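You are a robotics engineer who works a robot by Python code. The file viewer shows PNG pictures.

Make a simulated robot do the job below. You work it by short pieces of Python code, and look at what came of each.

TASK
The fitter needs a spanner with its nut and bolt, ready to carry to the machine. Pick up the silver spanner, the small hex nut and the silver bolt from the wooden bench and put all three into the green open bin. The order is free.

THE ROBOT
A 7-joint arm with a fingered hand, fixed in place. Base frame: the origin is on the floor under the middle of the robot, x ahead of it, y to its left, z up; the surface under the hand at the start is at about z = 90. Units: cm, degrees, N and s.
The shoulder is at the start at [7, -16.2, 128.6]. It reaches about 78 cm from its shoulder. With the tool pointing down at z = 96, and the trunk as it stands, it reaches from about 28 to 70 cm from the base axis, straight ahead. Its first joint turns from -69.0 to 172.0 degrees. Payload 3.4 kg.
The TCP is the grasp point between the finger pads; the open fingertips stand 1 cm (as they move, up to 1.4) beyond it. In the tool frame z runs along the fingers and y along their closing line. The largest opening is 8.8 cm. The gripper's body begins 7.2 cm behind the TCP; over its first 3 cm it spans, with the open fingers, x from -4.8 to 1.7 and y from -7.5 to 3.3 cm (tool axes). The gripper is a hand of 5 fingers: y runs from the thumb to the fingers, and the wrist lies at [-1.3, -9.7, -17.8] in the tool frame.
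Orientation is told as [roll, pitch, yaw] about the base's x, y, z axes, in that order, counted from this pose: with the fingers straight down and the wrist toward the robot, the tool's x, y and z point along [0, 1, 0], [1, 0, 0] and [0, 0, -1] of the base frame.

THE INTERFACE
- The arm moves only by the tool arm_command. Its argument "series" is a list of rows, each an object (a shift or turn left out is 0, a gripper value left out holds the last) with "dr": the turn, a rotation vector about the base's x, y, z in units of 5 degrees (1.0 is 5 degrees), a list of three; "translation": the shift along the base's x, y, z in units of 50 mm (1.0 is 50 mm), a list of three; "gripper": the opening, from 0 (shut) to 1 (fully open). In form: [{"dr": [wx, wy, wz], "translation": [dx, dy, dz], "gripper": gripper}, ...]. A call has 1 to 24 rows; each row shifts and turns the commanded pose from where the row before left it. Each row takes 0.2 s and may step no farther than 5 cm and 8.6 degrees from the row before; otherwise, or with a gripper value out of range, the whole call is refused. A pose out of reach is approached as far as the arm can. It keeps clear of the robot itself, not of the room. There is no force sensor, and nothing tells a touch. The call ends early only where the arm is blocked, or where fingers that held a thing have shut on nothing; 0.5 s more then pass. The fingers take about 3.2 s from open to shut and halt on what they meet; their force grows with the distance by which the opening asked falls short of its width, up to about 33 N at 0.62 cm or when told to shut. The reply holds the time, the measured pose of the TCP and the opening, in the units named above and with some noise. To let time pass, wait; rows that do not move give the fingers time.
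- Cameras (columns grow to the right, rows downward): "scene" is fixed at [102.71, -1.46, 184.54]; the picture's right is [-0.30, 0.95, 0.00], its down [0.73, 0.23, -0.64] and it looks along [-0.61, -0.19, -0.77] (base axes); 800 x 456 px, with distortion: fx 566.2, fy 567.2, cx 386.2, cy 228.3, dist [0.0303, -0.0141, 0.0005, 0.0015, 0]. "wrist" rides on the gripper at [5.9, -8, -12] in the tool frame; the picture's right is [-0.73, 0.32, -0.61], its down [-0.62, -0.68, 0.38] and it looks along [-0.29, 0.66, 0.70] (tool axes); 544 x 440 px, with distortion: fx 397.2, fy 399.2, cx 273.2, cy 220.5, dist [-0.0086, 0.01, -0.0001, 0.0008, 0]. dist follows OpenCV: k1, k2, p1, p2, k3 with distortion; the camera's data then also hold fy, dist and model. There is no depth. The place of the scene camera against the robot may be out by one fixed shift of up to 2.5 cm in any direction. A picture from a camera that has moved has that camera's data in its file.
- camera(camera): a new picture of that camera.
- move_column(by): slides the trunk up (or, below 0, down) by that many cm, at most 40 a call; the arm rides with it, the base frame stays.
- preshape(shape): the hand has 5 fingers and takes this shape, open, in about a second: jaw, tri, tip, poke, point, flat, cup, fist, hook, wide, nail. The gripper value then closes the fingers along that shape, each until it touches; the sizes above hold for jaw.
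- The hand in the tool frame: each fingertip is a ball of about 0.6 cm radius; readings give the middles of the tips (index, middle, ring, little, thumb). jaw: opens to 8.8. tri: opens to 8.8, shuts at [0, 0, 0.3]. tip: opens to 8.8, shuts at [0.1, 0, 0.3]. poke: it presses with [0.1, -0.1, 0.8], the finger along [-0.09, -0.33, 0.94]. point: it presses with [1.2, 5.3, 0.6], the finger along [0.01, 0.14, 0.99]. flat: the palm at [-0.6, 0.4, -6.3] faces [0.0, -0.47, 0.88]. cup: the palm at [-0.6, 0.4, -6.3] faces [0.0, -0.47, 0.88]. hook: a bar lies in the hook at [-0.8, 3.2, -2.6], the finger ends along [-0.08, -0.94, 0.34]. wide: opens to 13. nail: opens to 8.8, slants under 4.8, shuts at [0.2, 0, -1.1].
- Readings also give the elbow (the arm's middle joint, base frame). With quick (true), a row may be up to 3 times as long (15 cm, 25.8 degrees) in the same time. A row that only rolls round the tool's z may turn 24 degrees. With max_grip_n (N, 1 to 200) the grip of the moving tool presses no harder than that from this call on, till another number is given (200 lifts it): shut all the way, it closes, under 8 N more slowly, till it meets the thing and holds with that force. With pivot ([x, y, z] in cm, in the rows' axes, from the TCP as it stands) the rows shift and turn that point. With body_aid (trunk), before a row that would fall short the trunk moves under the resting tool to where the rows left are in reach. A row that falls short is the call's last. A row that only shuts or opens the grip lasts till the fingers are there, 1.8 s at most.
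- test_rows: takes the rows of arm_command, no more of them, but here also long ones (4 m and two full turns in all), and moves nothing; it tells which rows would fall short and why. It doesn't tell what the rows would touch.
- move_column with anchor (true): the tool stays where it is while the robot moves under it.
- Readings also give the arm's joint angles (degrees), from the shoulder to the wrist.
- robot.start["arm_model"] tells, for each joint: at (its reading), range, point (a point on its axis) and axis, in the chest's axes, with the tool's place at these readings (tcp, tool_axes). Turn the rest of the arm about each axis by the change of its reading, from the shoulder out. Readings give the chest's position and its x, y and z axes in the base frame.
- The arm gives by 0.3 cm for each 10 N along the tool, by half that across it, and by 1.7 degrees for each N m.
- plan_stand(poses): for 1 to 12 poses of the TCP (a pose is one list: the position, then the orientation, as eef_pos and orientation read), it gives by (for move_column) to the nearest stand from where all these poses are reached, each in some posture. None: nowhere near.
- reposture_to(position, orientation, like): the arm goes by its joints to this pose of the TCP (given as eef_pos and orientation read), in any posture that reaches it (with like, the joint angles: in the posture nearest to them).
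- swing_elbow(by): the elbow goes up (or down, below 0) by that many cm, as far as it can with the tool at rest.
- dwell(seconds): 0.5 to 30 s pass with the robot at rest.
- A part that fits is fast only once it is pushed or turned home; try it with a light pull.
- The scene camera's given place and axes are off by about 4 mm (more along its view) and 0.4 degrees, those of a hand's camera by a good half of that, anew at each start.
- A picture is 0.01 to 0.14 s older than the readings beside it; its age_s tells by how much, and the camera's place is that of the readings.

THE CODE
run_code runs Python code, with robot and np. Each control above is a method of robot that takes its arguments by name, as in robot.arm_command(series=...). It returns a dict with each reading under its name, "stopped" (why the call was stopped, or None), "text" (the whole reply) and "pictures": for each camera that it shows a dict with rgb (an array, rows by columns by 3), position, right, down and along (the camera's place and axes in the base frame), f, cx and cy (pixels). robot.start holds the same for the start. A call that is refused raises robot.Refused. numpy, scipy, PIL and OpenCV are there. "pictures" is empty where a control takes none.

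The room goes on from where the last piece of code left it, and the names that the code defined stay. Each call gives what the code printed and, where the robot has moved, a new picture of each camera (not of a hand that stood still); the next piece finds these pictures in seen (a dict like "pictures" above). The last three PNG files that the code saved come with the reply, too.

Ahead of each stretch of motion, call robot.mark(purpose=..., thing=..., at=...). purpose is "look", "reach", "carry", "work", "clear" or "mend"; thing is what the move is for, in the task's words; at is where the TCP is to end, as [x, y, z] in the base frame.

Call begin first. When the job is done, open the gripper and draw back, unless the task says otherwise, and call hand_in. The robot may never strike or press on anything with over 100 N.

Request:
begin()

```text
The code runs in /workdir/runs/start0.
time: 0.0
eef_pos: [26.41, -37.24, 130.0]
orientation: [0.1, 0.0, 0.0]
grip_width: 8.79
shape: jaw
fingertips: [[0.51, 4.91, 0.17], [-0.91, 5.0, 0.3], [-2.31, 5.01, -0.08], [-3.62, 4.83, -1.61], [-0.09, -4.99, 0.14]]
joint angles: [63.7, 126.6, -31.5, 126.9, 117.0, -71.7, 14.1]
elbow: [-7.43, -41.95, 138.55]
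trunk travel left (down, up): [-77.2, 16.8]
chest position: [-0.1, -0.33, 128.62]
chest axes: [[1.0, -0.0002, 0.0007], [0.0002, 1.0, 0.0023], [-0.0007, -0.0023, 1.0]]
at 0 s; pictures: scene, wrist
```

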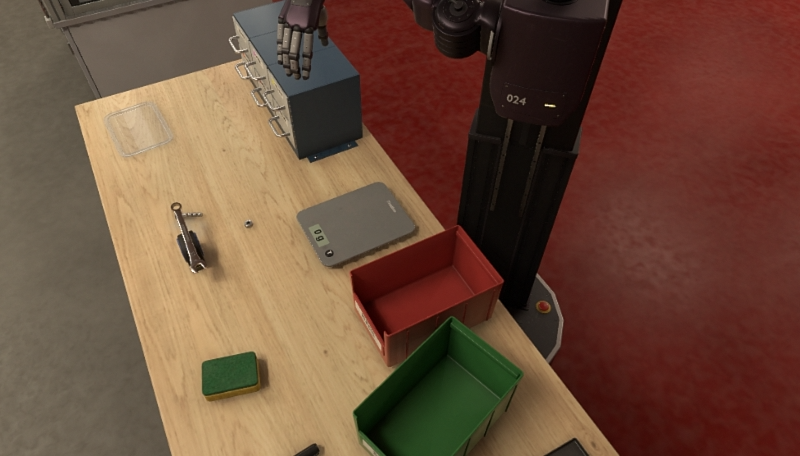

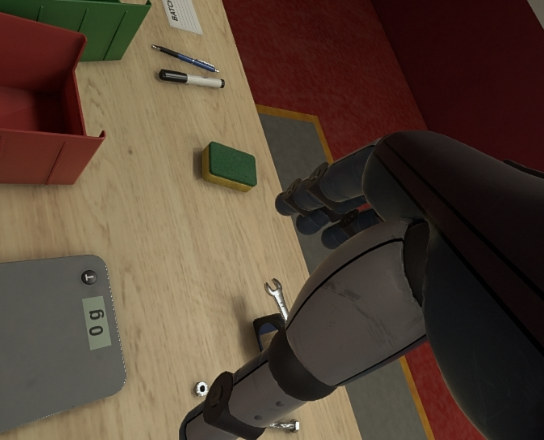

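```python
from PIL import Image
import cv2
s=robot.start
print(s.keys())
for k,v in s.items():
    if k not in('pictures',): print(k,v)
for c,p in s['pictures'].items():
    print(c,{k:v for k,v in p.items() if k!='rgb'})
def crop(p,box,sc,name):
    im=Image.fromarray(p['rgb']).crop(box)
    im=im.resize((im.width*sc,im.height*sc),Image.BICUBIC); im.save(name)
crop(s['pictures']['scene'],(150,185,280,290),8,'a.png')
crop(s['pictures']['wrist'],(170,260,340,440),5,'b.png')
```

```text
dict_keys(['stopped', 'text', 'time', 'eef_pos', 'orientation', 'grip_width', 'shape', 'fingertips', 'joint angles', 'elbow', 'trunk travel left (down, up)', 'chest position', 'chest axes', 'pictures', 'arm_model'])
stopped None
text time: 0.0
eef_pos: [26.41, -37.24, 130.0]
orientation: [0.1, 0.0, 0.0]
grip_width: 8.79
shape: jaw
fingertips: [[0.51, 4.91, 0.17], [-0.91, 5.0, 0.3], [-2.31, 5.01, -0.08], [-3.62, 4.83, -1.61], [-0.09, -4.99, 0.14]]
joint angles: [63.7, 126.6, -31.5, 126.9, 117.0, -71.7, 14.1]
elbow: [-7.43, -41.95, 138.55]
trunk travel left (down, up): [-77.2, 16.8]
chest position: [-0.1, -0.33, 128.62]
chest axes: [[1.0, -0.0002, 0.0007], [0.0002, 1.0, 0.0023], [-0.0007, -0.0023, 1.0]]
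time 0.0
eef_pos [26.41, -37.24, 130.0]
orientation [0.1, 0.0, 0.0]
grip_width 8.79
shape jaw
fingertips [[0.51, 4.91, 0.17], [-0.91, 5.0, 0.3], [-2.31, 5.01, -0.08], [-3.62, 4.83, -1.61], [-0.09, -4.99, 0.14]]
joint angles [63.7, 126.6, -31.5, 126.9, 117.0, -71.7, 14.1]
elbow [-7.43, -41.95, 138.55]
trunk travel left (down, up) [-77.2, 16.8]
chest position [-0.1, -0.33, 128.62]
chest axes [[1.0, -0.0002, 0.0007], [0.0002, 1.0, 0.0023], [-0.0007, -0.0023, 1.0]]
arm_model {'at': [63.68, 126.64, -31.52, 126.85, 116.99, -71.74, 14.07], 'range': [[-66.0, 170.0], [-23.0, 147.0], [-147.0, 147.0], [2.0, 144.0], [-164.0, 164.0], [-81.0, 81.0], [-172.0, 172.0]], 'point': [[7.09, -9.22, 0.02], [7.09, -15.87, 0.03], [2.13, -23.3, 2.5], [-7.28, -41.53, 9.92], [0.51, -41.95, 14.05], [16.92, -37.82, 19.43], [20.23, -37.84, 15.03]], 'axis': [[0.0, -1.0, 0.0023], [-0.4439, -0.0021, -0.896], [-0.5348, -0.8018, 0.2668], [-0.3809, 0.5106, 0.7709], [0.9243, 0.2323, 0.3028], [0.1946, -0.9694, 0.1494], [0.6014, -0.0024, -0.799]], 'slides': [False, False, False, False, False, False, False], 'tcp': [26.6, -36.62, 1.64], 'tool_axes': [[-0.0004, 1.0, -0.0033], [1.0, 0.0004, -0.0006], [-0.0006, -0.0033, -1.0]]}
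scene {'position': array([102.71,  -1.46, 184.54]), 'right': array([-0.2967,  0.955 ,  0.    ]), 'down': array([ 0.7347,  0.2283, -0.6388]), 'along': array([-0.61  , -0.1896, -0.7694]), 'f': 566.2, 'cx': 386.2, 'cy': 228.3, 'fy': 567.2, 'dist': array([ 0.0303, -0.0141,  0.0005,  0.0015,  0.    ]), 'model': 'radial', 'age_s': 0.126}
wrist {'position': array([ 18.43, -31.27, 142.27]), 'right': array([ 0.3227, -0.725 ,  0.6085]), 'down': array([-0.6798, -0.6248, -0.384 ]), 'along': array([ 0.6586, -0.2896, -0.6945]), 'f': 397.2, 'cx': 273.2, 'cy': 220.5, 'fy': 399.2, 'dist': array([-0.0086,  0.01  , -0.0001,  0.0008,  0.    ]), 'model': 'radial', 'age_s': 0.116}
at 0 s; pictures: a.png, b.png
```

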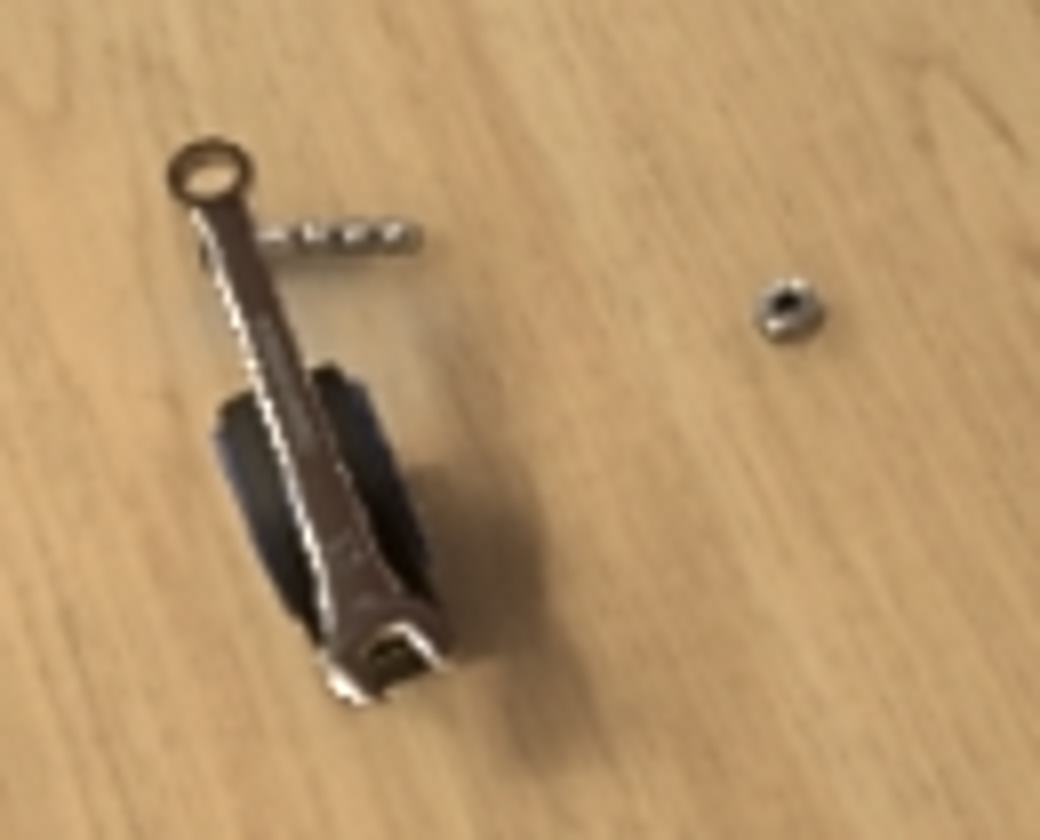

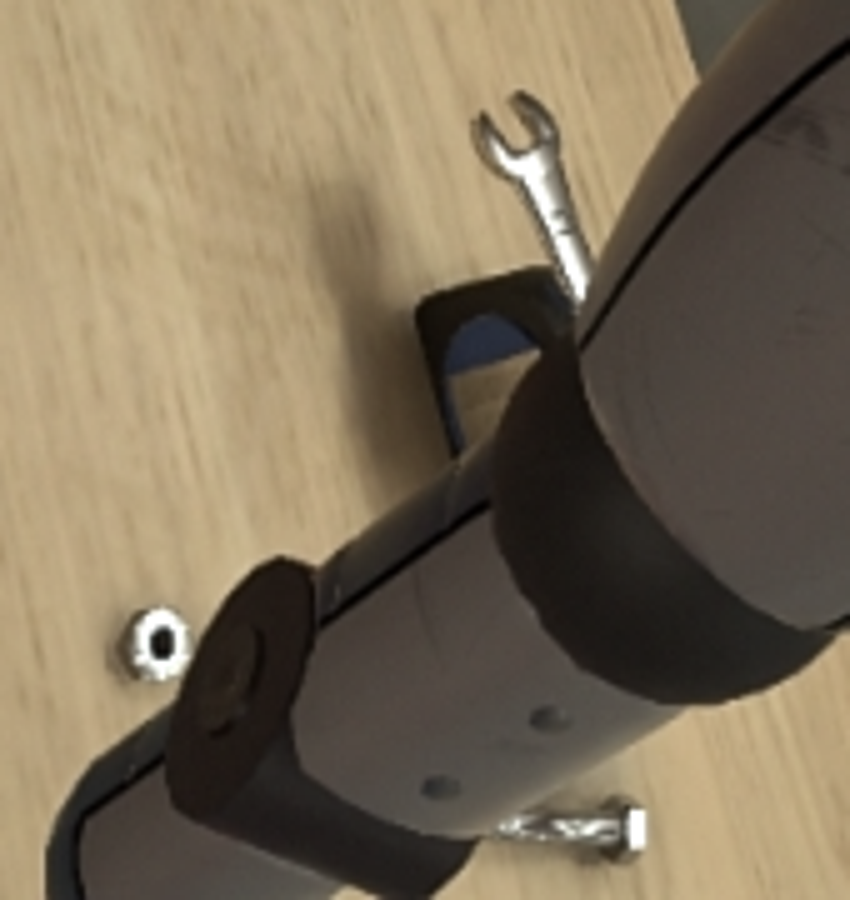

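```python
def ray(p,u,v):
    K=np.array([[p['f'],0,p['cx']],[0,p.get('fy',p['f']),p['cy']],[0,0,1]])
    x,y=cv2.undistortPoints(np.array([[[u,v]]],float),K,np.array(p['dist'],float))[0,0]
    d=x*np.array(p['right'])+y*np.array(p['down'])+np.array(p['along'])
    return np.array(p['position'],float),d/np.linalg.norm(d)
def onz(p,u,v,z):
    o,d=ray(p,u,v); return o+d*(z-o[2])/d[2]
def tri(*rs):
    A=np.zeros((3,3));b=np.zeros(3)
    for o,d in rs:
        M=np.eye(3)-np.outer(d,d);A+=M;b+=M@o
    x=np.linalg.solve(A,b)
    return x,[round(float(np.linalg.norm(np.cross(x-o,d))),2) for o,d in rs]
def proj(p,P):
    P=np.atleast_2d(np.array(P,float))-np.array(p['position'])
    C=np.stack([P@p['right'],P@p['down'],P@p['along']],1)
    K=np.array([[p['f'],0,p['cx']],[0,p.get('fy',p['f']),p['cy']],[0,0,1]])
    return cv2.projectPoints(C,np.zeros(3),np.zeros(3),K,np.array(p['dist'],float))[0][:,0]
def avg(cam,n=6):
    ps=[robot.camera(camera=cam)['pictures'][cam] for i in range(n)]
    p=dict(ps[-1]); p['rgb']=np.mean([q['rgb'].astype(float) for q in ps],0).round().astype(np.uint8)
    for k in('position','right','down','along'): p[k]=np.mean([q[k] for q in ps],0)
    return p
from PIL import ImageDraw
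def crop(p,box,sc,name,gam=1.0,pts=None,grid=10):
    a=(255*(p['rgb']/255.)**gam).astype(np.uint8)
    im=Image.fromarray(a).crop(box)
    im=im.resize((im.width*sc,im.height*sc),Image.BICUBIC)
    d=ImageDraw.Draw(im)
    if grid:
        for u in range(-(-box[0]//grid)*grid,box[2],grid):
            x=(u-box[0]+.5)*sc; d.line([x,0,x,8],fill='cyan'); d.text((x+2,8),str(u),fill='cyan')
        for v in range(-(-box[1]//grid)*grid,box[3],grid):
            y=(v-box[1]+.5)*sc; d.line([0,y,8,y],fill='cyan'); d.text((10,y-5),str(v),fill='cyan')
    if pts is not None:
        for u,v in pts:
            x=(u-box[0]+.5)*sc;y=(v-box[1]+.5)*sc
            d.ellipse([x-3,y-3,x+3,y+3],outline='red')
    im.save(name)
np.set_printoptions(precision=2,suppress=True)
S0=avg('scene');W0=avg('wrist')
crop(S0,(160,190,230,285),11,'a.png',0.6)
crop(W0,(230,265,320,385),8,'b.png',0.6)
crop(S0,(0,0,800,456),2,'c.png',0.8,grid=50)
print('nut',tri(ray(S0,248.3,223),ray(W0,201.5,388.3)))
print('jaw',tri(ray(S0,199,263),ray(W0,273.5,290)))
print('scale btn',tri(ray(S0,329,253),ray(W0,89,277)))
```

```text
nut (array([ 35.35, -53.96,  90.14]), [0.04, 0.04])
jaw (array([ 51.38, -55.49,  95.8 ]), [0.13, 0.13])
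scale btn (array([ 38.75, -33.48,  91.55]), [0.19, 0.19])
at 0 s; pictures: a.png, b.png, c.png
```

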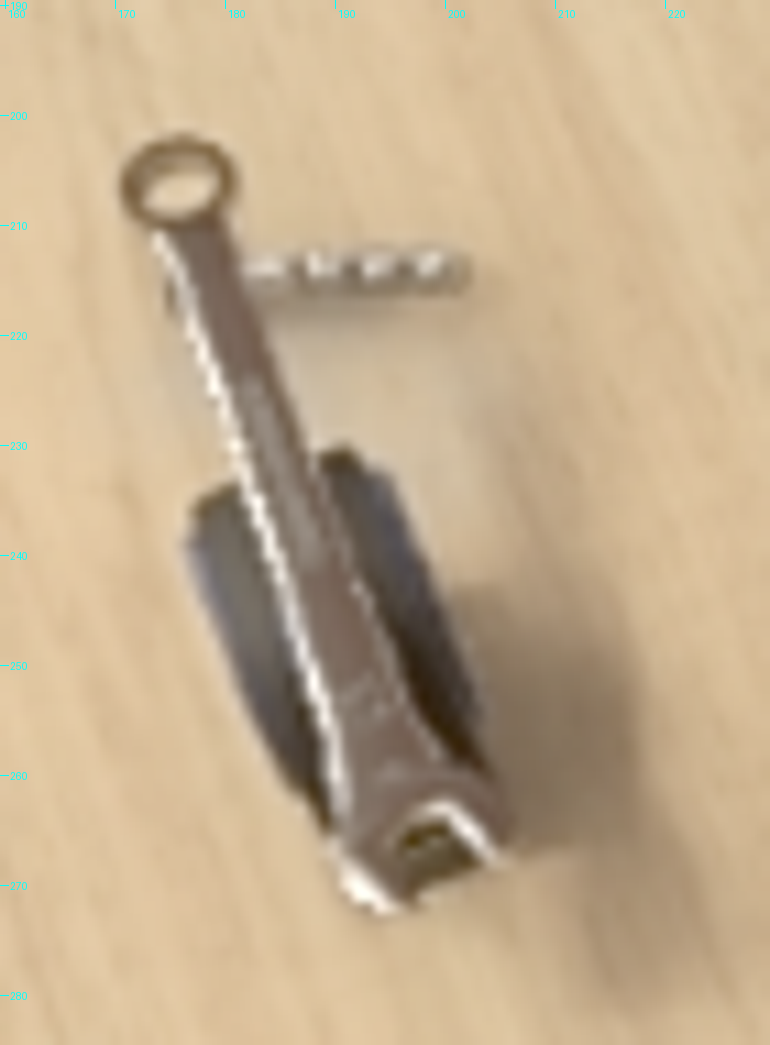

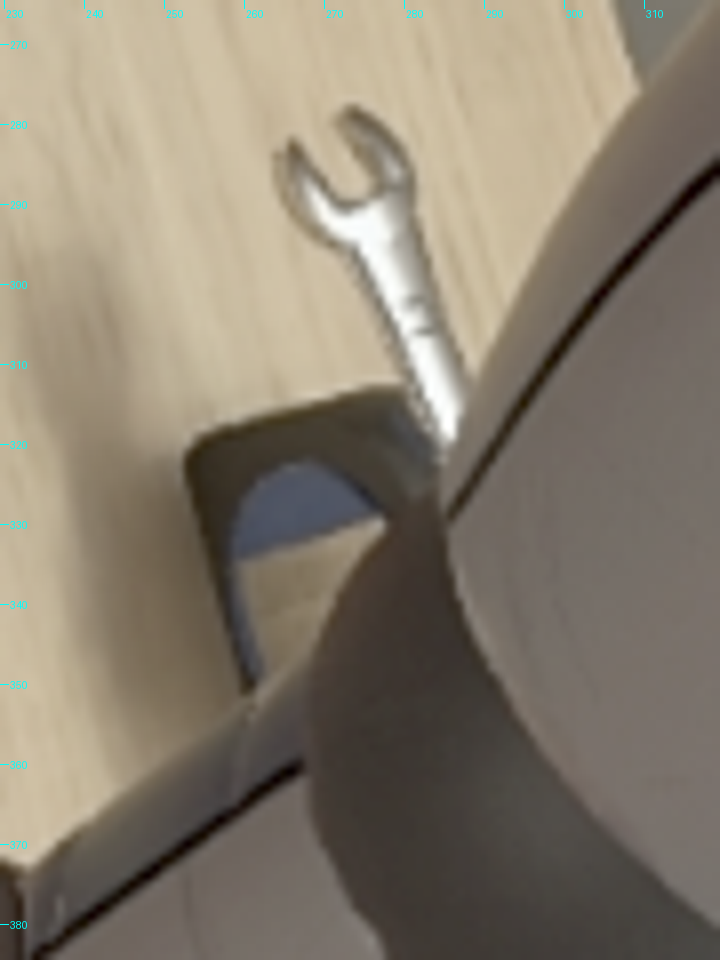

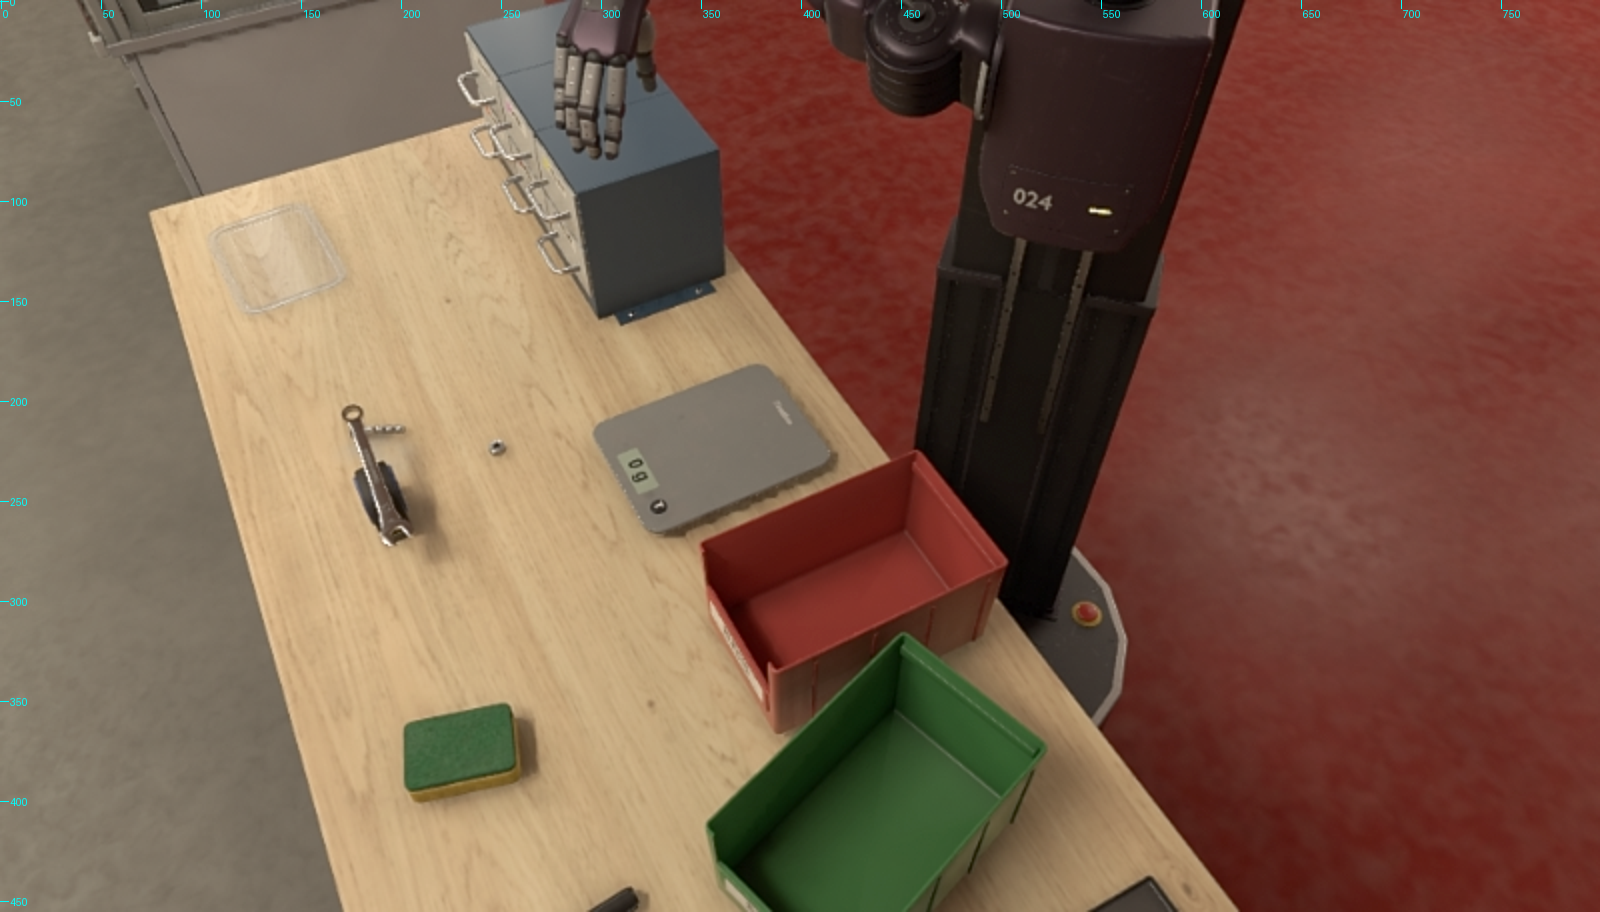

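```python
from scipy.spatial.transform import Rotation as Rot
R0=np.array([[0,1,0],[1,0,0],[0,0,-1.]]).T
def Rof(o): return Rot.from_euler('xyz',o,degrees=True).as_matrix()@R0
def oof(R): return Rot.from_matrix(R@R0.T).as_euler('xyz',degrees=True)
tips=np.array(s['eef_pos'])+np.array(s['fingertips'])@Rof(s['orientation']).T
print(tips, proj(S0,tips), proj(W0,tips))
crop(S0,(265,0,345,90),11,'a.png',0.7,pts=proj(S0,tips))
crop(W0,(0,0,544,440),3,'b.png',0.7,pts=proj(W0,tips),grid=20)
crop(S0,(330,210,560,456),5,'c.png',0.7,grid=20)
for n,(u,v,z) in dict(ring=(175.7,206,95.8),jaw=(198.5,263.5,95.8),bolt_tip=(201.5,214,90),bolt_head=(177,215,90),st1=(177,237,95),st2=(192,230,95),cab=(299,158,90),cab2=(362,137,90)).items():
    print(n,onz(S0,u,v,z))
print(onz(W0,297,426,90.3),onz(W0,272,425,90.3))
```

```text
[[ 31.32 -36.73 129.83]
 [ 31.41 -38.15 129.7 ]
 [ 31.42 -39.55 130.08]
 [ 31.24 -40.86 131.6 ]
 [ 21.42 -37.33 129.86]] [[309.46  71.02]
 [301.25  70.48]
 [293.    67.  ]
 [284.73  56.79]
 [327.84  37.78]] [[284.85 208.24]
 [304.66 226.76]
 [329.96 241.57]
 [371.28 250.1 ]
 [202.86 430.89]]
ring [ 39.66 -67.37  95.8 ]
jaw [ 51.55 -55.38  95.8 ]
bolt_tip [ 35.96 -65.01  90.  ]
bolt_head [ 37.82 -70.01  90.  ]
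st1 [ 46.46 -63.31  95.  ]
st2 [ 43.94 -61.35  95.  ]
cab [ 12.95 -51.44  90.  ]
cab2 [  1.24 -39.35  90.  ]
[ 38.3  -71.04  90.3 ] [ 36.39 -66.63  90.3 ]
at 0 s; pictures: a.png, b.png, c.png
```

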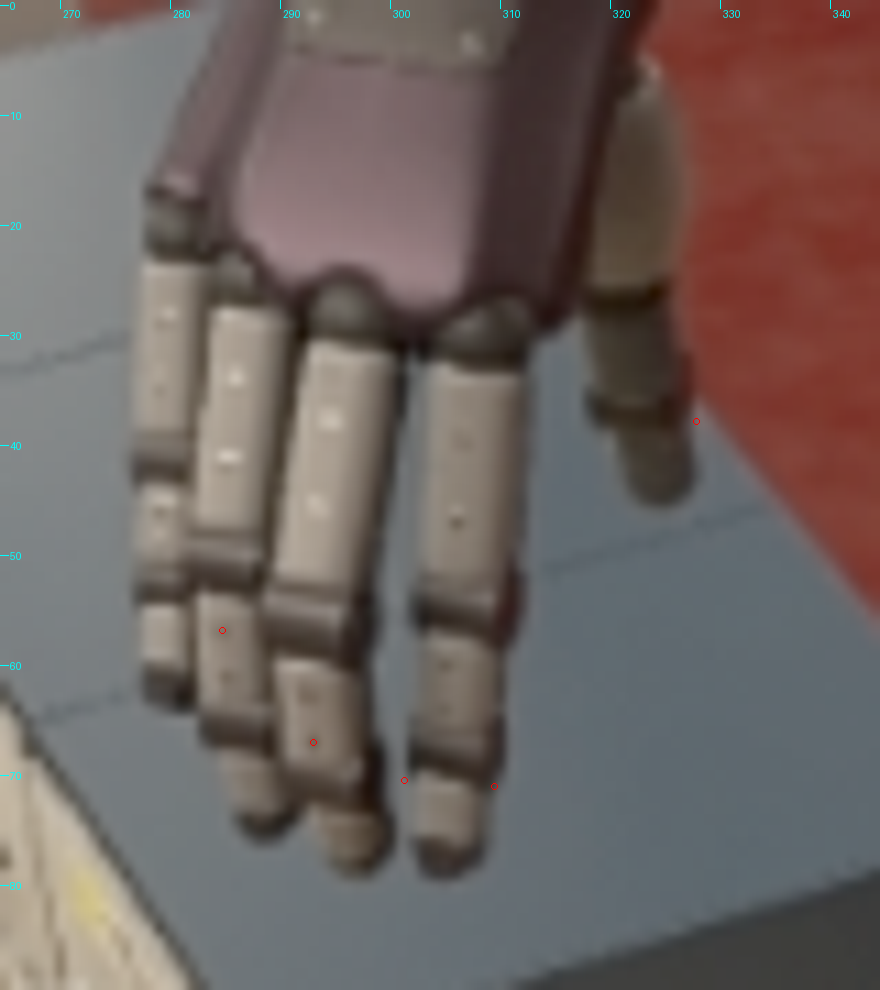

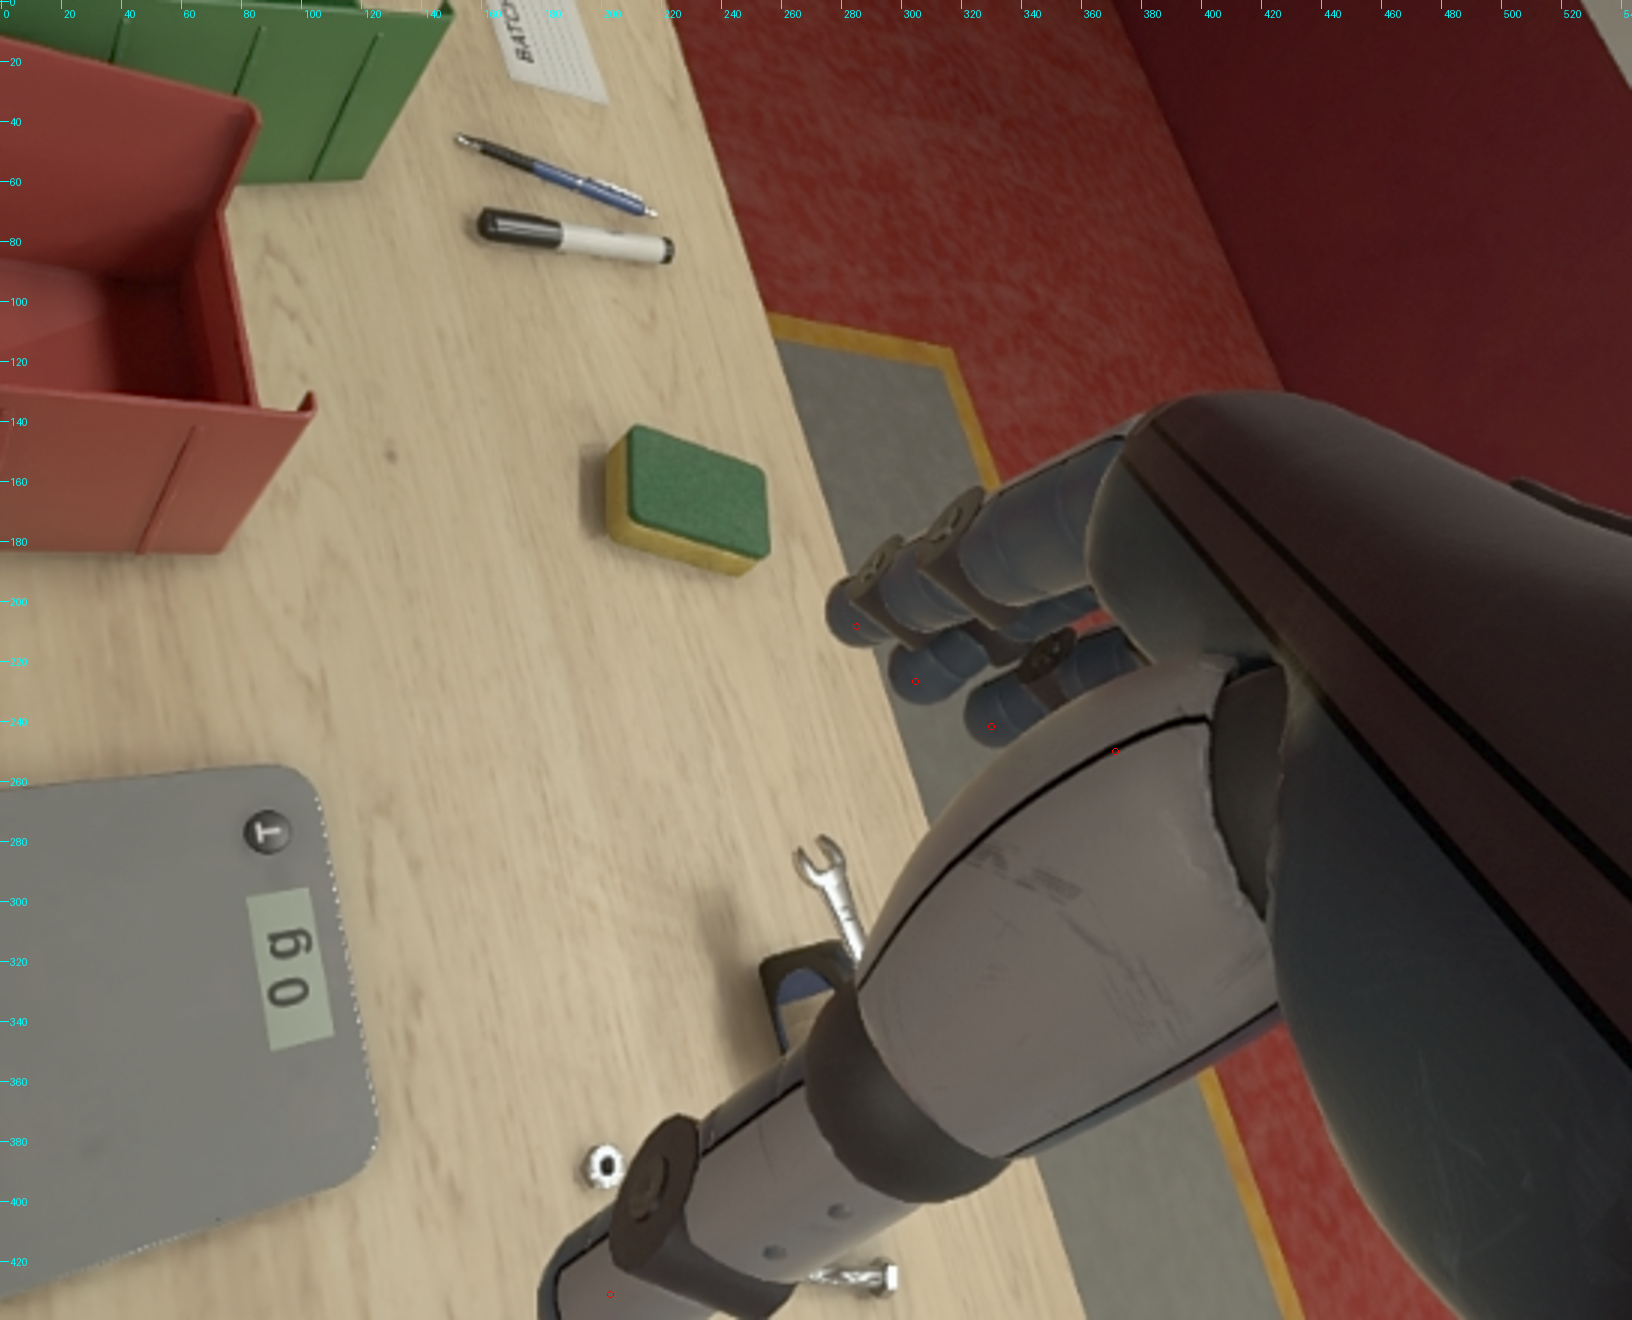

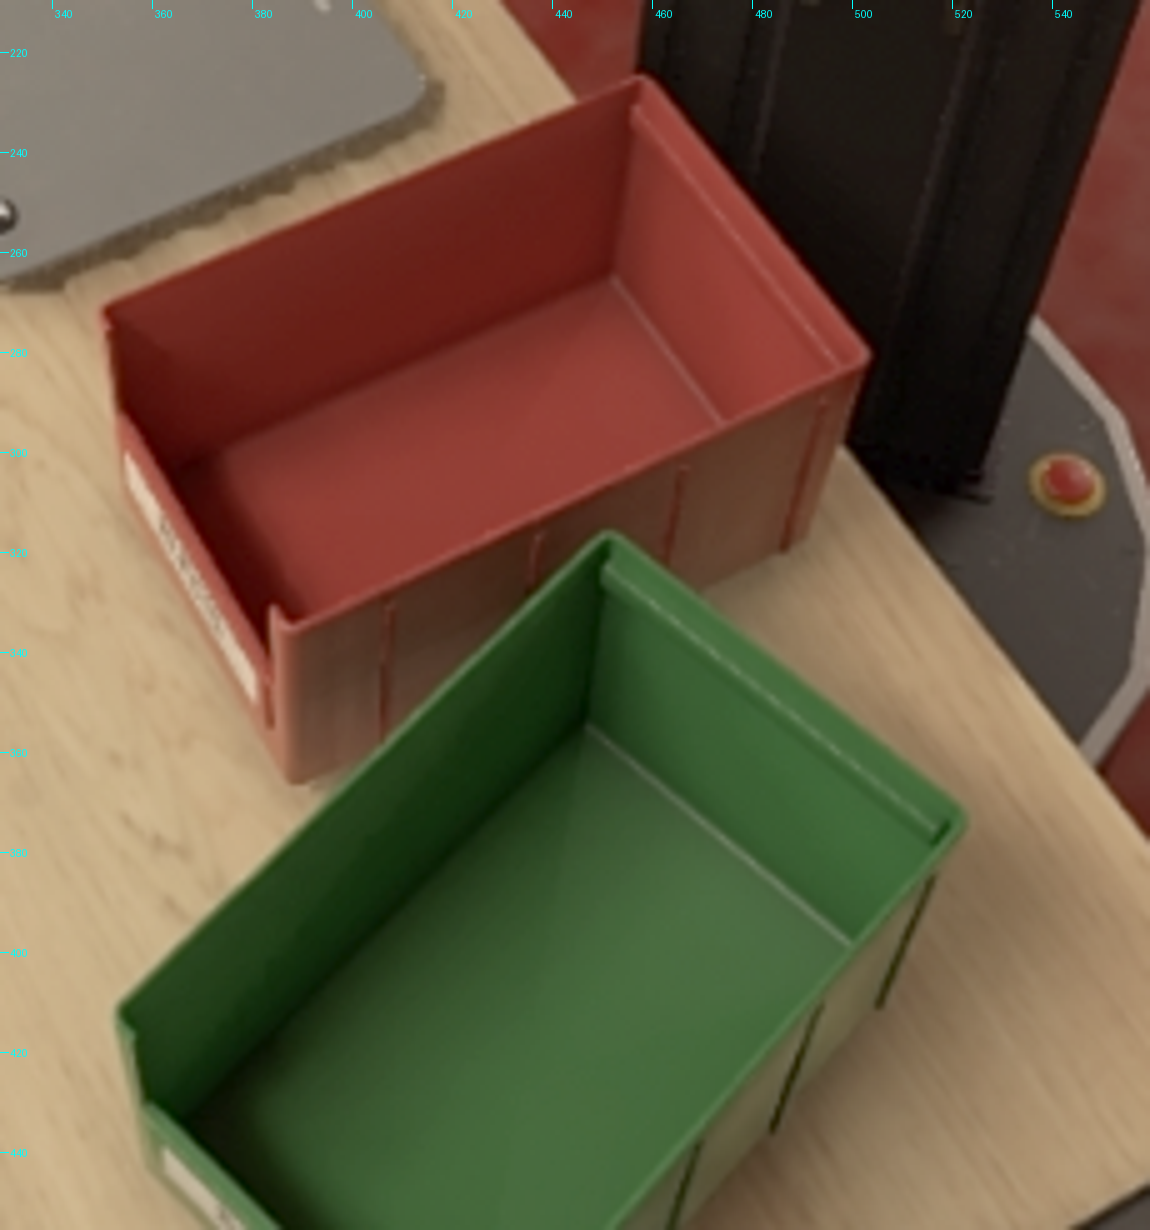

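```python
from scipy.optimize import least_squares
def adj(p,x):
    q=dict(p);R=Rot.from_rotvec(np.radians(x[3:6])).as_matrix()
    q['position']=np.array(p['position'])+x[:3]
    for k in('right','down','along'): q[k]=R@np.array(p[k])
    return q
tp=np.array([[305.3,75.7],[296.7,75.5],[288.5,72.3],[324,41.7]]);T=tips[[0,1,2,4]]
cor={'knot':((325.3,352),(130,151.5)),'nut':((248,222.6),(202,388.2)),'btn':((329,252.8),(89,277)),'jaw':((198.8,263.3),(273.6,289.6)),'red1':((350.8,272),(104,136.5)),'red2':((387,334.5),(83,34.5)),'gr':((353.7,412),(149.5,5))}
def res(x):
    S=adj(S0,x[:6]);W=adj(W0,x[6:12]);r=list(((proj(S,T)-tp)/0.7).ravel())
    for k,(a,b) in cor.items():
        P,_=tri(ray(S,*a),ray(W,*b))
        r+=list((proj(S,P)[0]-a)/0.7)+list((proj(W,P)[0]-b)/0.7)
        if k=='knot': r.append((P[2]-90)/0.7)
    r+=list(x[:3]/1.3)+list(x[3:6]/0.3)+list(x[6:9]/0.15)+list(x[9:]/0.2)
    return np.array(r)
f=least_squares(res,np.zeros(12));print(f.x,f.cost)
XS=f.x[:6];S=adj(S0,XS);W=adj(W0,f.x[6:])
for k,(a,b) in cor.items(): print(k,tri(ray(S,*a),ray(W,*b)))
for z in (100,101,102):
    print(z,[onz(S,*p,z) for p in[(353.7,412),(451.5,317),(522.5,373),(452,455)]])
print([onz(S,*p,90.2) for p in[(447,354.5),(499.5,398),(368,434)]])
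print('cab',[onz(S,*p,90) for p in[(299,158),(362,137)]],[[onz(S,*p,z) for p in[(289,97),(359,75),(233,15)]] for z in(105,108)])
```

```text
[-0.6   1.03  0.83 -0.21 -0.13  0.11  0.02  0.04 -0.11  0.13  0.09 -0.07] 4.9910797643814515
knot (array([ 58.64, -26.24,  90.35]), [0.02, 0.02])
nut (array([ 34.98, -53.48,  91.  ]), [0.0, 0.0])
btn (array([ 38.31, -33.15,  92.21]), [0.02, 0.02])
jaw (array([ 50.92, -55.1 ,  96.26]), [0.07, 0.07])
red1 (array([ 48.36, -24.28, 102.7 ]), [0.05, 0.05])
red2 (array([ 58.4 , -14.23, 102.85]), [0.1, 0.1])
gr (array([ 72.2 , -15.24, 102.77]), [0.0, 0.0])
100 [array([ 71.2 , -15.74, 100.  ]), array([ 50.37,  -5.16, 100.  ]), array([ 57.04,   8.05, 100.  ]), array([ 72.94,   0.14, 100.  ])]
101 [array([ 71.56, -15.56, 101.  ]), array([ 50.97,  -5.11, 101.  ]), array([ 57.57,   7.95, 101.  ]), array([ 73.28,   0.14, 101.  ])]
102 [array([ 71.92, -15.38, 102.  ]), array([ 51.58,  -5.05, 102.  ]), array([ 58.1 ,   7.85, 102.  ]), array([ 73.62,   0.13, 102.  ])]
[array([52.39, -4.7 , 90.2 ]), array([57.71,  5.92, 90.2 ]), array([ 70.47, -13.96,  90.2 ])]
cab [array([ 11.9 , -51.36,  90.  ]), array([  0.13, -39.16,  90.  ])] [[array([  8.19, -53.4 , 105.  ]), array([ -4.39, -40.88, 105.  ]), array([-19.62, -81.71, 105.  ])], [array([ 11.7 , -51.42, 108.  ]), array([ -0.41, -39.37, 108.  ]), array([-15.07, -78.68, 108.  ])]]
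at 0 s; pictures: none, as the robot has not moved
```

```python
AM=s['arm_model']
def fk(q,chest=(-0.1,-0.33,128.62)):
    R=np.eye(3);t=np.zeros(3);pts=[]
    for i in range(7):
        p=np.array(AM['point'][i]);a=np.array(AM['axis'][i]);a=a/np.linalg.norm(a)
        pts.append(R@p+t+chest)
        Ri=Rot.from_rotvec(a*np.radians(q[i]-AM['at'][i])).as_matrix()
        t=R@(p-Ri@p)+t;R=R@Ri
    return R@np.array(AM['tcp'])+t+chest,R@np.array(AM['tool_axes']).T,np.array(pts)
def longrows(poses,p0,R_0):
    rows=[];p=np.array(p0,float);R=R_0
    for ps in poses:
        p1=np.array(ps[:3],float);R1=Rof(ps[3:6])
        rows.append(dict(translation=((p1-p)/5).tolist(),dr=(Rot.from_matrix(R1@R.T).as_rotvec(degrees=True)/5).tolist()))
        p,R=p1,R1
    return rows
CP=np.array(s['eef_pos']);CR=Rof([0,0,0])
for poses in ([[45.3,-61,107,0,0,-45],[45.3,-61,96,0,0,-45],[45.3,-61,110,0,0,-45],[65,-4,110,0,0,55],[65,-4,93,0,0,55]],
  [[45.3,-61,107,0,0,-45],[45.3,-61,96,0,0,-45],[45.3,-61,110,0,0,-45],[65,-4,110,0,20,55],[65,-4,93,0,20,55]],
  [[37,-68,105,0,0,21],[37,-68,90,0,0,21]],[[35,-53.5,105,0,0,-30],[35,-53.5,90,0,0,-30],[35,-53.5,108,0,0,-30],[67,-4.5,108,0,0,-27],[67,-4.5,93,0,0,-27]]):
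    print(robot.test_rows(series=longrows(poses,CP,CR))['text'])
    print(robot.plan_stand(poses=poses)['text']);print()
print(Rof([0,20,55])@np.array([-1.3,-9.7,-17.8]))
p,R,pts=fk(AM['at']);print((pts-p)@R)
```

```text
every row is in reach
fingertips at the last pose, as now bent (base frame): [[67.5, 0.5, 92.9], [68.7, -0.3, 92.8], [69.9, -1.1, 93.1], [70.8, -2.0, 94.7], [62.2, -7.9, 93.0]]
by: -10.0

would fall short: row 4, 5 (row 4: the arm is stretched; short by 1.1 cm and 2.0 degrees; no clear posture reaches the last pose from here; it does with the tool turned by [6.0, -28.0, 7.0] degrees about the base axes; with body_aid the robot looks for a place from which the rows are in reach)
fingertips at the last pose, as now bent (base frame): [[67.3, 0.2, 91.3], [68.5, -0.6, 91.1], [69.7, -1.3, 91.4], [71.0, -1.8, 93.0], [62.4, -7.7, 94.7]]
by: None

would fall short: row 1, 2 (row 1: joint 6 at its end (1 is at the shoulder); short by 3.5 cm and 2.0 degrees; no clear posture reaches the last pose from here; with body_aid the robot looks for a place from which the rows are in reach)
fingertips at the last pose, as now bent (base frame): [[41.5, -65.6, 89.9], [42.1, -66.9, 89.8], [42.6, -68.2, 90.1], [42.9, -69.5, 91.7], [32.4, -69.6, 90.0]]
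by: None

every row is in reach
fingertips at the last pose, as now bent (base frame): [[71.7, -6.1, 92.9], [71.1, -7.4, 92.8], [70.5, -8.7, 93.1], [69.7, -9.7, 94.7], [62.6, -2.1, 93.0]]
by: -10.0

[-0.67 -3.23 20.04]
[[ 27.41 -19.5    1.54]
 [ 20.76 -19.5    1.55]
 [ 13.33 -24.47  -0.89]
 [ -4.92 -33.89  -8.24]
 [ -5.36 -26.1  -12.38]
 [ -1.25  -9.69 -17.78]
 [ -1.26  -6.38 -13.38]]
at 0 s; pictures: scene, wrist
```

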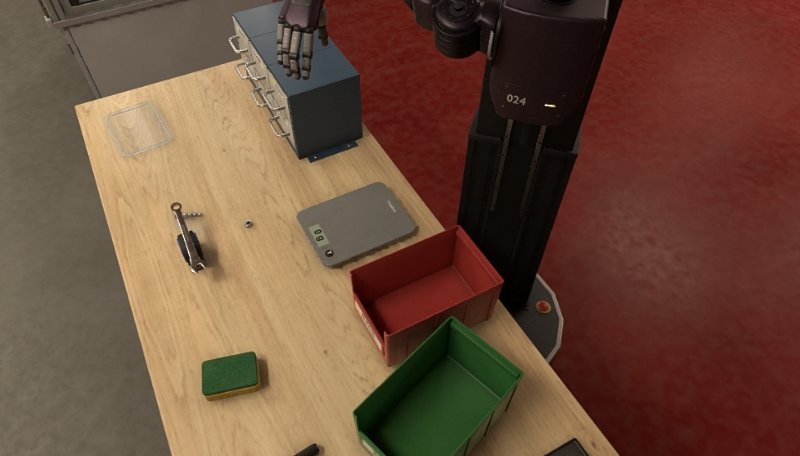

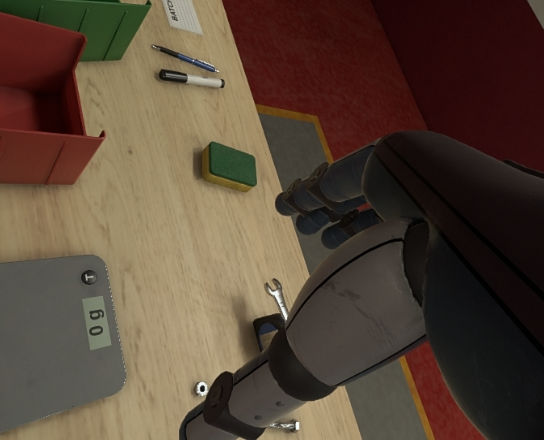

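```python
RG=np.array(AM['range'])
def ik(P,R,dz=0,q0=None,n=6,seed=0):
    rng=np.random.default_rng(seed);ch=np.array([-0.1,-0.33,128.62+dz]);best=None
    def r(q):
        p,Rr,pts=fk(q,ch)
        m=np.minimum(q-RG[:,0],RG[:,1]-q)
        return np.r_[p-P,Rot.from_matrix(Rr@R.T).as_rotvec(degrees=True)*0.5,0.004*np.maximum(0,30-m)]
    for i in range(n):
        qq=np.array(AM['at'] if q0 is None else q0,float)+(rng.normal(0,35,7) if i else 0)
        f=least_squares(r,np.clip(qq,RG[:,0]+1,RG[:,1]-1),bounds=(RG[:,0],RG[:,1]),max_nfev=40)
        if best is None or f.cost<best.cost-1e-4: best=f
    q=best.x
    return q,round(float(np.linalg.norm(best.fun[:6])),2),round(float(np.minimum(q-RG[:,0],RG[:,1]-q).min()),1),fk(q,ch)[2][3]
for dz in (0,-10):
  for o in ([0,0,21],[0,0,10],[0,0,0],[-10,0,21],[-20,0,21],[0,-10,21]):
    print(dz,o,*ik(np.array([37,-68,91]),Rof(o),dz,n=2))
for dz in (0,-10):
  for o in ([0,0,60],[0,10,60],[0,20,60],[0,10,45],[-15,15,60],[0,0,-100],[0,15,-110]):
    print(dz,o,*ik(np.array([65.3,-3.7,93]),Rof(o),dz,n=2))
```

```text
0 [0, 0, 21] [ 44.2   67.3  -77.7   11.6  157.6  -63.65 -99.88] 5.18 6.4 [ 17.52 -43.65 118.73]
0 [0, 0, 10] [ 37.82  65.79 -45.36  11.52 -49.46  60.06  91.21] 3.74 9.5 [ 17.47 -43.57 118.46]
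0 [0, 0, 0] [ 39.41  66.01 -58.09  11.57 141.75 -54.21 -81.42] 2.44 9.6 [ 17.52 -43.47 118.24]
0 [-10, 0, 21] [  41.17   66.55  -69.06   11.57  153.51  -58.2  -106.3 ] 2.81 9.6 [ 17.45 -43.51 118.28]
0 [-20, 0, 21] [ 36.76  65.36 -55.65  11.66 -32.94  52.7   66.31] 0.58 9.7 [ 17.26 -43.33 117.63]
0 [0, -10, 21] [  34.28   67.51  -58.48   11.53  158.06  -66.07 -105.43] 5.76 5.9 [ 16.13 -43.84 117.92]
-10 [0, 0, 21] [ 62.92  72.39 -82.05  11.48 143.91 -73.93 -92.65] 3.18 7.1 [ 17.89 -44.8  113.57]
-10 [0, 0, 10] [ 61.29  72.34 -78.29  11.58 141.47 -68.97 -83.52] 1.67 9.6 [ 17.82 -44.8  113.43]
-10 [0, 0, 0] [ 60.27  72.14 -75.17  11.85 137.95 -64.37 -74.49] 0.31 9.9 [ 17.85 -44.77 113.34]
-10 [-10, 0, 21] [ 60.74  72.24 -77.82  11.62 142.6  -68.55 -98.59] 0.69 9.6 [ 17.82 -44.79 113.32]
-10 [-20, 0, 21] [ 20.12  84.24 -38.42  42.45 137.51 -47.54 -93.24] 0.0 26.5 [ 10.75 -46.77 114.92]
-10 [0, -10, 21] [ 52.68  73.88 -71.64  11.56 153.68 -74.9  -98.  ] 3.53 6.1 [ 16.42 -45.14 112.64]
0 [0, 0, 60] [ 68.53   0.87 -52.73  12.06  84.57 -55.73 -65.68] 0.19 10.1 [ 36.4  -14.42 118.91]
0 [0, 10, 60] [ 70.6   -1.79 -56.78  11.57  76.34 -59.15 -56.82] 1.33 9.6 [ 36.56 -12.87 119.86]
0 [0, 20, 60] [ 72.57  -3.95 -67.62  11.55  76.54 -62.74 -49.37] 2.81 9.5 [ 36.54 -11.45 120.47]
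0 [0, 10, 45] [ 70.28  -2.39 -57.72  12.11  71.18 -54.83 -39.23] 0.17 10.1 [ 36.46 -12.52 119.67]
0 [-15, 15, 60] [ 70.     4.54 -78.57  33.01  72.8  -52.76 -39.11] 0.0 27.5 [ 36.33 -15.88 118.55]
0 [0, 0, -100] [  79.46  -15.17 -147.     17.15  111.11  -81.    133.17] 6.72 0.0 [ 35.47  -6.64 120.87]
0 [0, 15, -110] [-66.   147.    42.43  98.04  98.71 -55.38 164.75] 22.76 0.0 [ 32.48 -31.39 137.72]
-10 [0, 0, 60] [ 79.94  15.71 -84.29  42.46 105.19 -55.   -41.94] 0.0 26.0 [ 37.08 -21.85 113.59]
-10 [0, 10, 60] [ 81.13   4.95 -78.19  25.2   95.07 -66.48 -44.73] 0.0 14.5 [ 37.73 -16.09 114.42]
-10 [0, 20, 60] [ 82.88  -3.94 -73.42  11.65  84.22 -73.   -47.04] 1.31 8.0 [ 37.49 -11.35 115.63]
-10 [0, 10, 45] [ 79.69  10.94 -78.67  40.64  84.61 -62.39 -18.24] 0.0 18.6 [ 37.46 -19.33 113.66]
-10 [-15, 15, 60] [ 80.11  11.58 -81.66  49.09  75.99 -62.7  -29.08] 0.01 18.3 [ 37.44 -19.64 113.74]
-10 [0, 0, -100] [-66.   147.    54.61  97.05  90.51 -76.97 156.24] 21.8 0.0 [ 32.5  -31.05 128.22]
-10 [0, 15, -110] [-66.   147.    52.84  93.8  100.56 -67.76 162.23] 18.81 0.0 [ 32.5  -31.1  128.15]
at 0 s; pictures: none, as the robot has not moved
```

```python
from scipy.spatial.transform import Slerp
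from scipy.interpolate import PchipInterpolator
CG=1.0;LAST=s
def mkrows(wps,vmax=3.5,wmax=7.0,g=None,gspan=(0,1),nmin=2,ease=True):
    # wps: list of (pos,R); smooth path through them from the commanded pose
    Ps=np.array([CP]+[np.array(w[0],float) for w in wps]);Rs=Rot.from_matrix([CR]+[w[1] for w in wps])
    d=[max(np.linalg.norm(Ps[i+1]-Ps[i])/vmax,np.degrees((Rs[i+1]*Rs[i].inv()).magnitude())/wmax,1e-3) for i in range(len(wps))]
    t=np.r_[0,np.cumsum(d)];fp=PchipInterpolator(t,Ps);fr=Slerp(t,Rs)
    tt=np.linspace(0,t[-1],400);pp=fp(tt);rr=fr(tt)
    c=np.r_[0,np.cumsum(np.maximum(np.linalg.norm(np.diff(pp,axis=0),axis=1)/vmax,np.degrees((rr[1:]*rr[:-1].inv()).magnitude())/wmax)+1e-9)]
    n=nmin
    while True:
        w=np.ones(n)
        if ease and n>=3:
            w[0]=w[-1]=0.45
            if n>=7: w[1]=w[-2]=0.8
        if w.sum()>=c[-1]-1e-4: break
        n+=1
    ts=np.interp(np.r_[0,np.cumsum(w)]/w.sum()*c[-1],c,tt);ts[-1]=t[-1]
    P=fp(ts);R=fr(ts);rows=[]
    for i in range(n):
        r=dict(translation=((P[i+1]-P[i])/5).tolist(),dr=((R[i+1]*R[i].inv()).as_rotvec(degrees=True)/5).tolist())
        if g is not None:
            a=np.clip(((i+1)/n-gspan[0])/(gspan[1]-gspan[0]),0,1); r['gripper']=float(CG+(g-CG)*a)
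        rows.append(r)
    return rows
def go(wps,g=None,test=False,kw={},**k):
    global CP,CR,CG,LAST
    rows=mkrows(wps,g=g,**k)
    if test:
        print(len(rows),robot.test_rows(series=rows[:24])['text']);return
    assert len(rows)<=24,len(rows)
    r=robot.arm_command(series=rows,**kw);LAST=r
    CP=np.array(wps[-1][0],float);CR=wps[-1][1]
    if g is not None: CG=g
    print(len(rows),'rows',r['text'])
    if r['stopped']:
        print('STOPPED',r['stopped']);CP=np.array(r['eef_pos']);CR=Rof(r['orientation'])
    return r
tgt=[44,-59,109]
go([(tgt,Rof([0,0,-45]))],test=True)
robot.mark(purpose='reach',thing='silver spanner',at=[45.3,-61,96.3])
r=go([(tgt,Rof([0,0,-45]))])
```

```text
12 every row is in reach
fingertips at the last pose, as now bent (base frame): [[47.9, -61.9, 108.9], [47.0, -63.0, 108.8], [46.0, -64.0, 109.1], [45.0, -64.8, 110.7], [40.6, -55.3, 109.0]]
12 rows time: 3.6
eef_pos: [44.04, -58.91, 109.11]
orientation: [0.0, -0.1, -44.9]
grip_width: 8.79
shape: jaw
fingertips: [[0.51, 4.91, 0.17], [-0.91, 5.0, 0.3], [-2.31, 5.01, -0.08], [-3.62, 4.83, -1.61], [-0.09, -4.99, 0.14]]
joint angles: [36.6, 87.5, -37.1, 82.4, 62.4, -61.4, 45.6]
elbow: [10.83, -47.28, 127.47]
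joints allow a turn about the tool's z of: [20.0, -70.0]
trunk travel left (down, up): [-77.2, 16.8]
chest position: [0.02, -0.31, 128.55]
chest axes: [[1.0, 0.0, -0.0001], [0.0, 1.0, 0.0027], [0.0001, -0.0027, 1.0]]
at 4 s; pictures: scene, wrist
```

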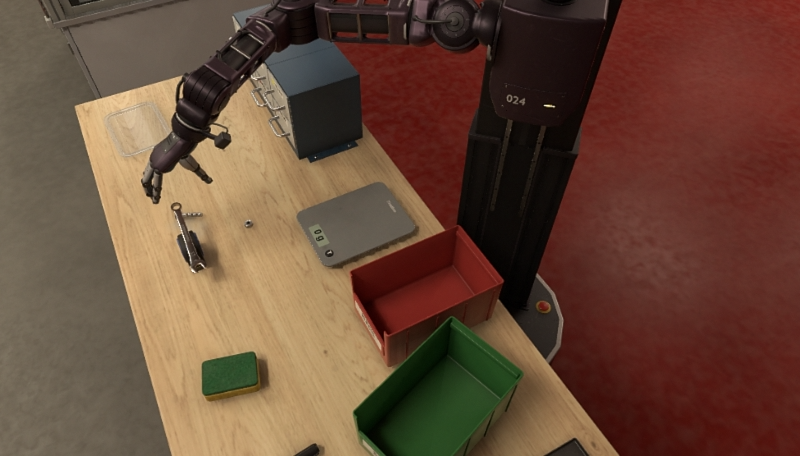

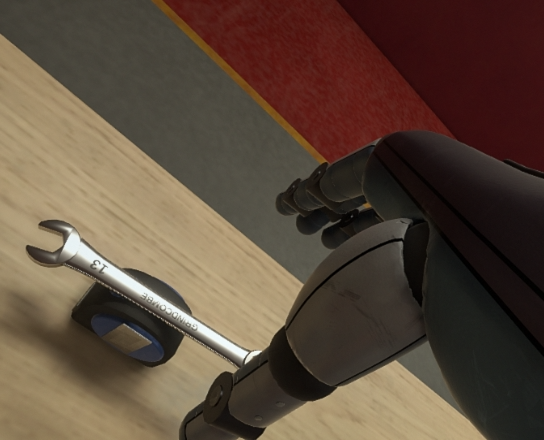

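```python
r1=r
W1=avg('wrist');S1=avg('scene')
crop(W1,(10,205,280,385),6,'a.png',0.6)
def tipsof(r): return np.array(r['eef_pos'])+np.array(r['fingertips'])@Rof(r['orientation']).T
crop(S1,(130,90,250,285),6,'b.png',0.6,pts=proj(adj(S1,XS),np.r_[tipsof(r),[W1['position']]]))
print(proj(adj(S1,XS),tipsof(r)))
```

```text
[[154.85 200.09]
 [152.76 195.7 ]
 [150.27 189.4 ]
 [146.91 178.75]
 [207.11 179.79]]
at 4 s; pictures: a.png, b.png
```

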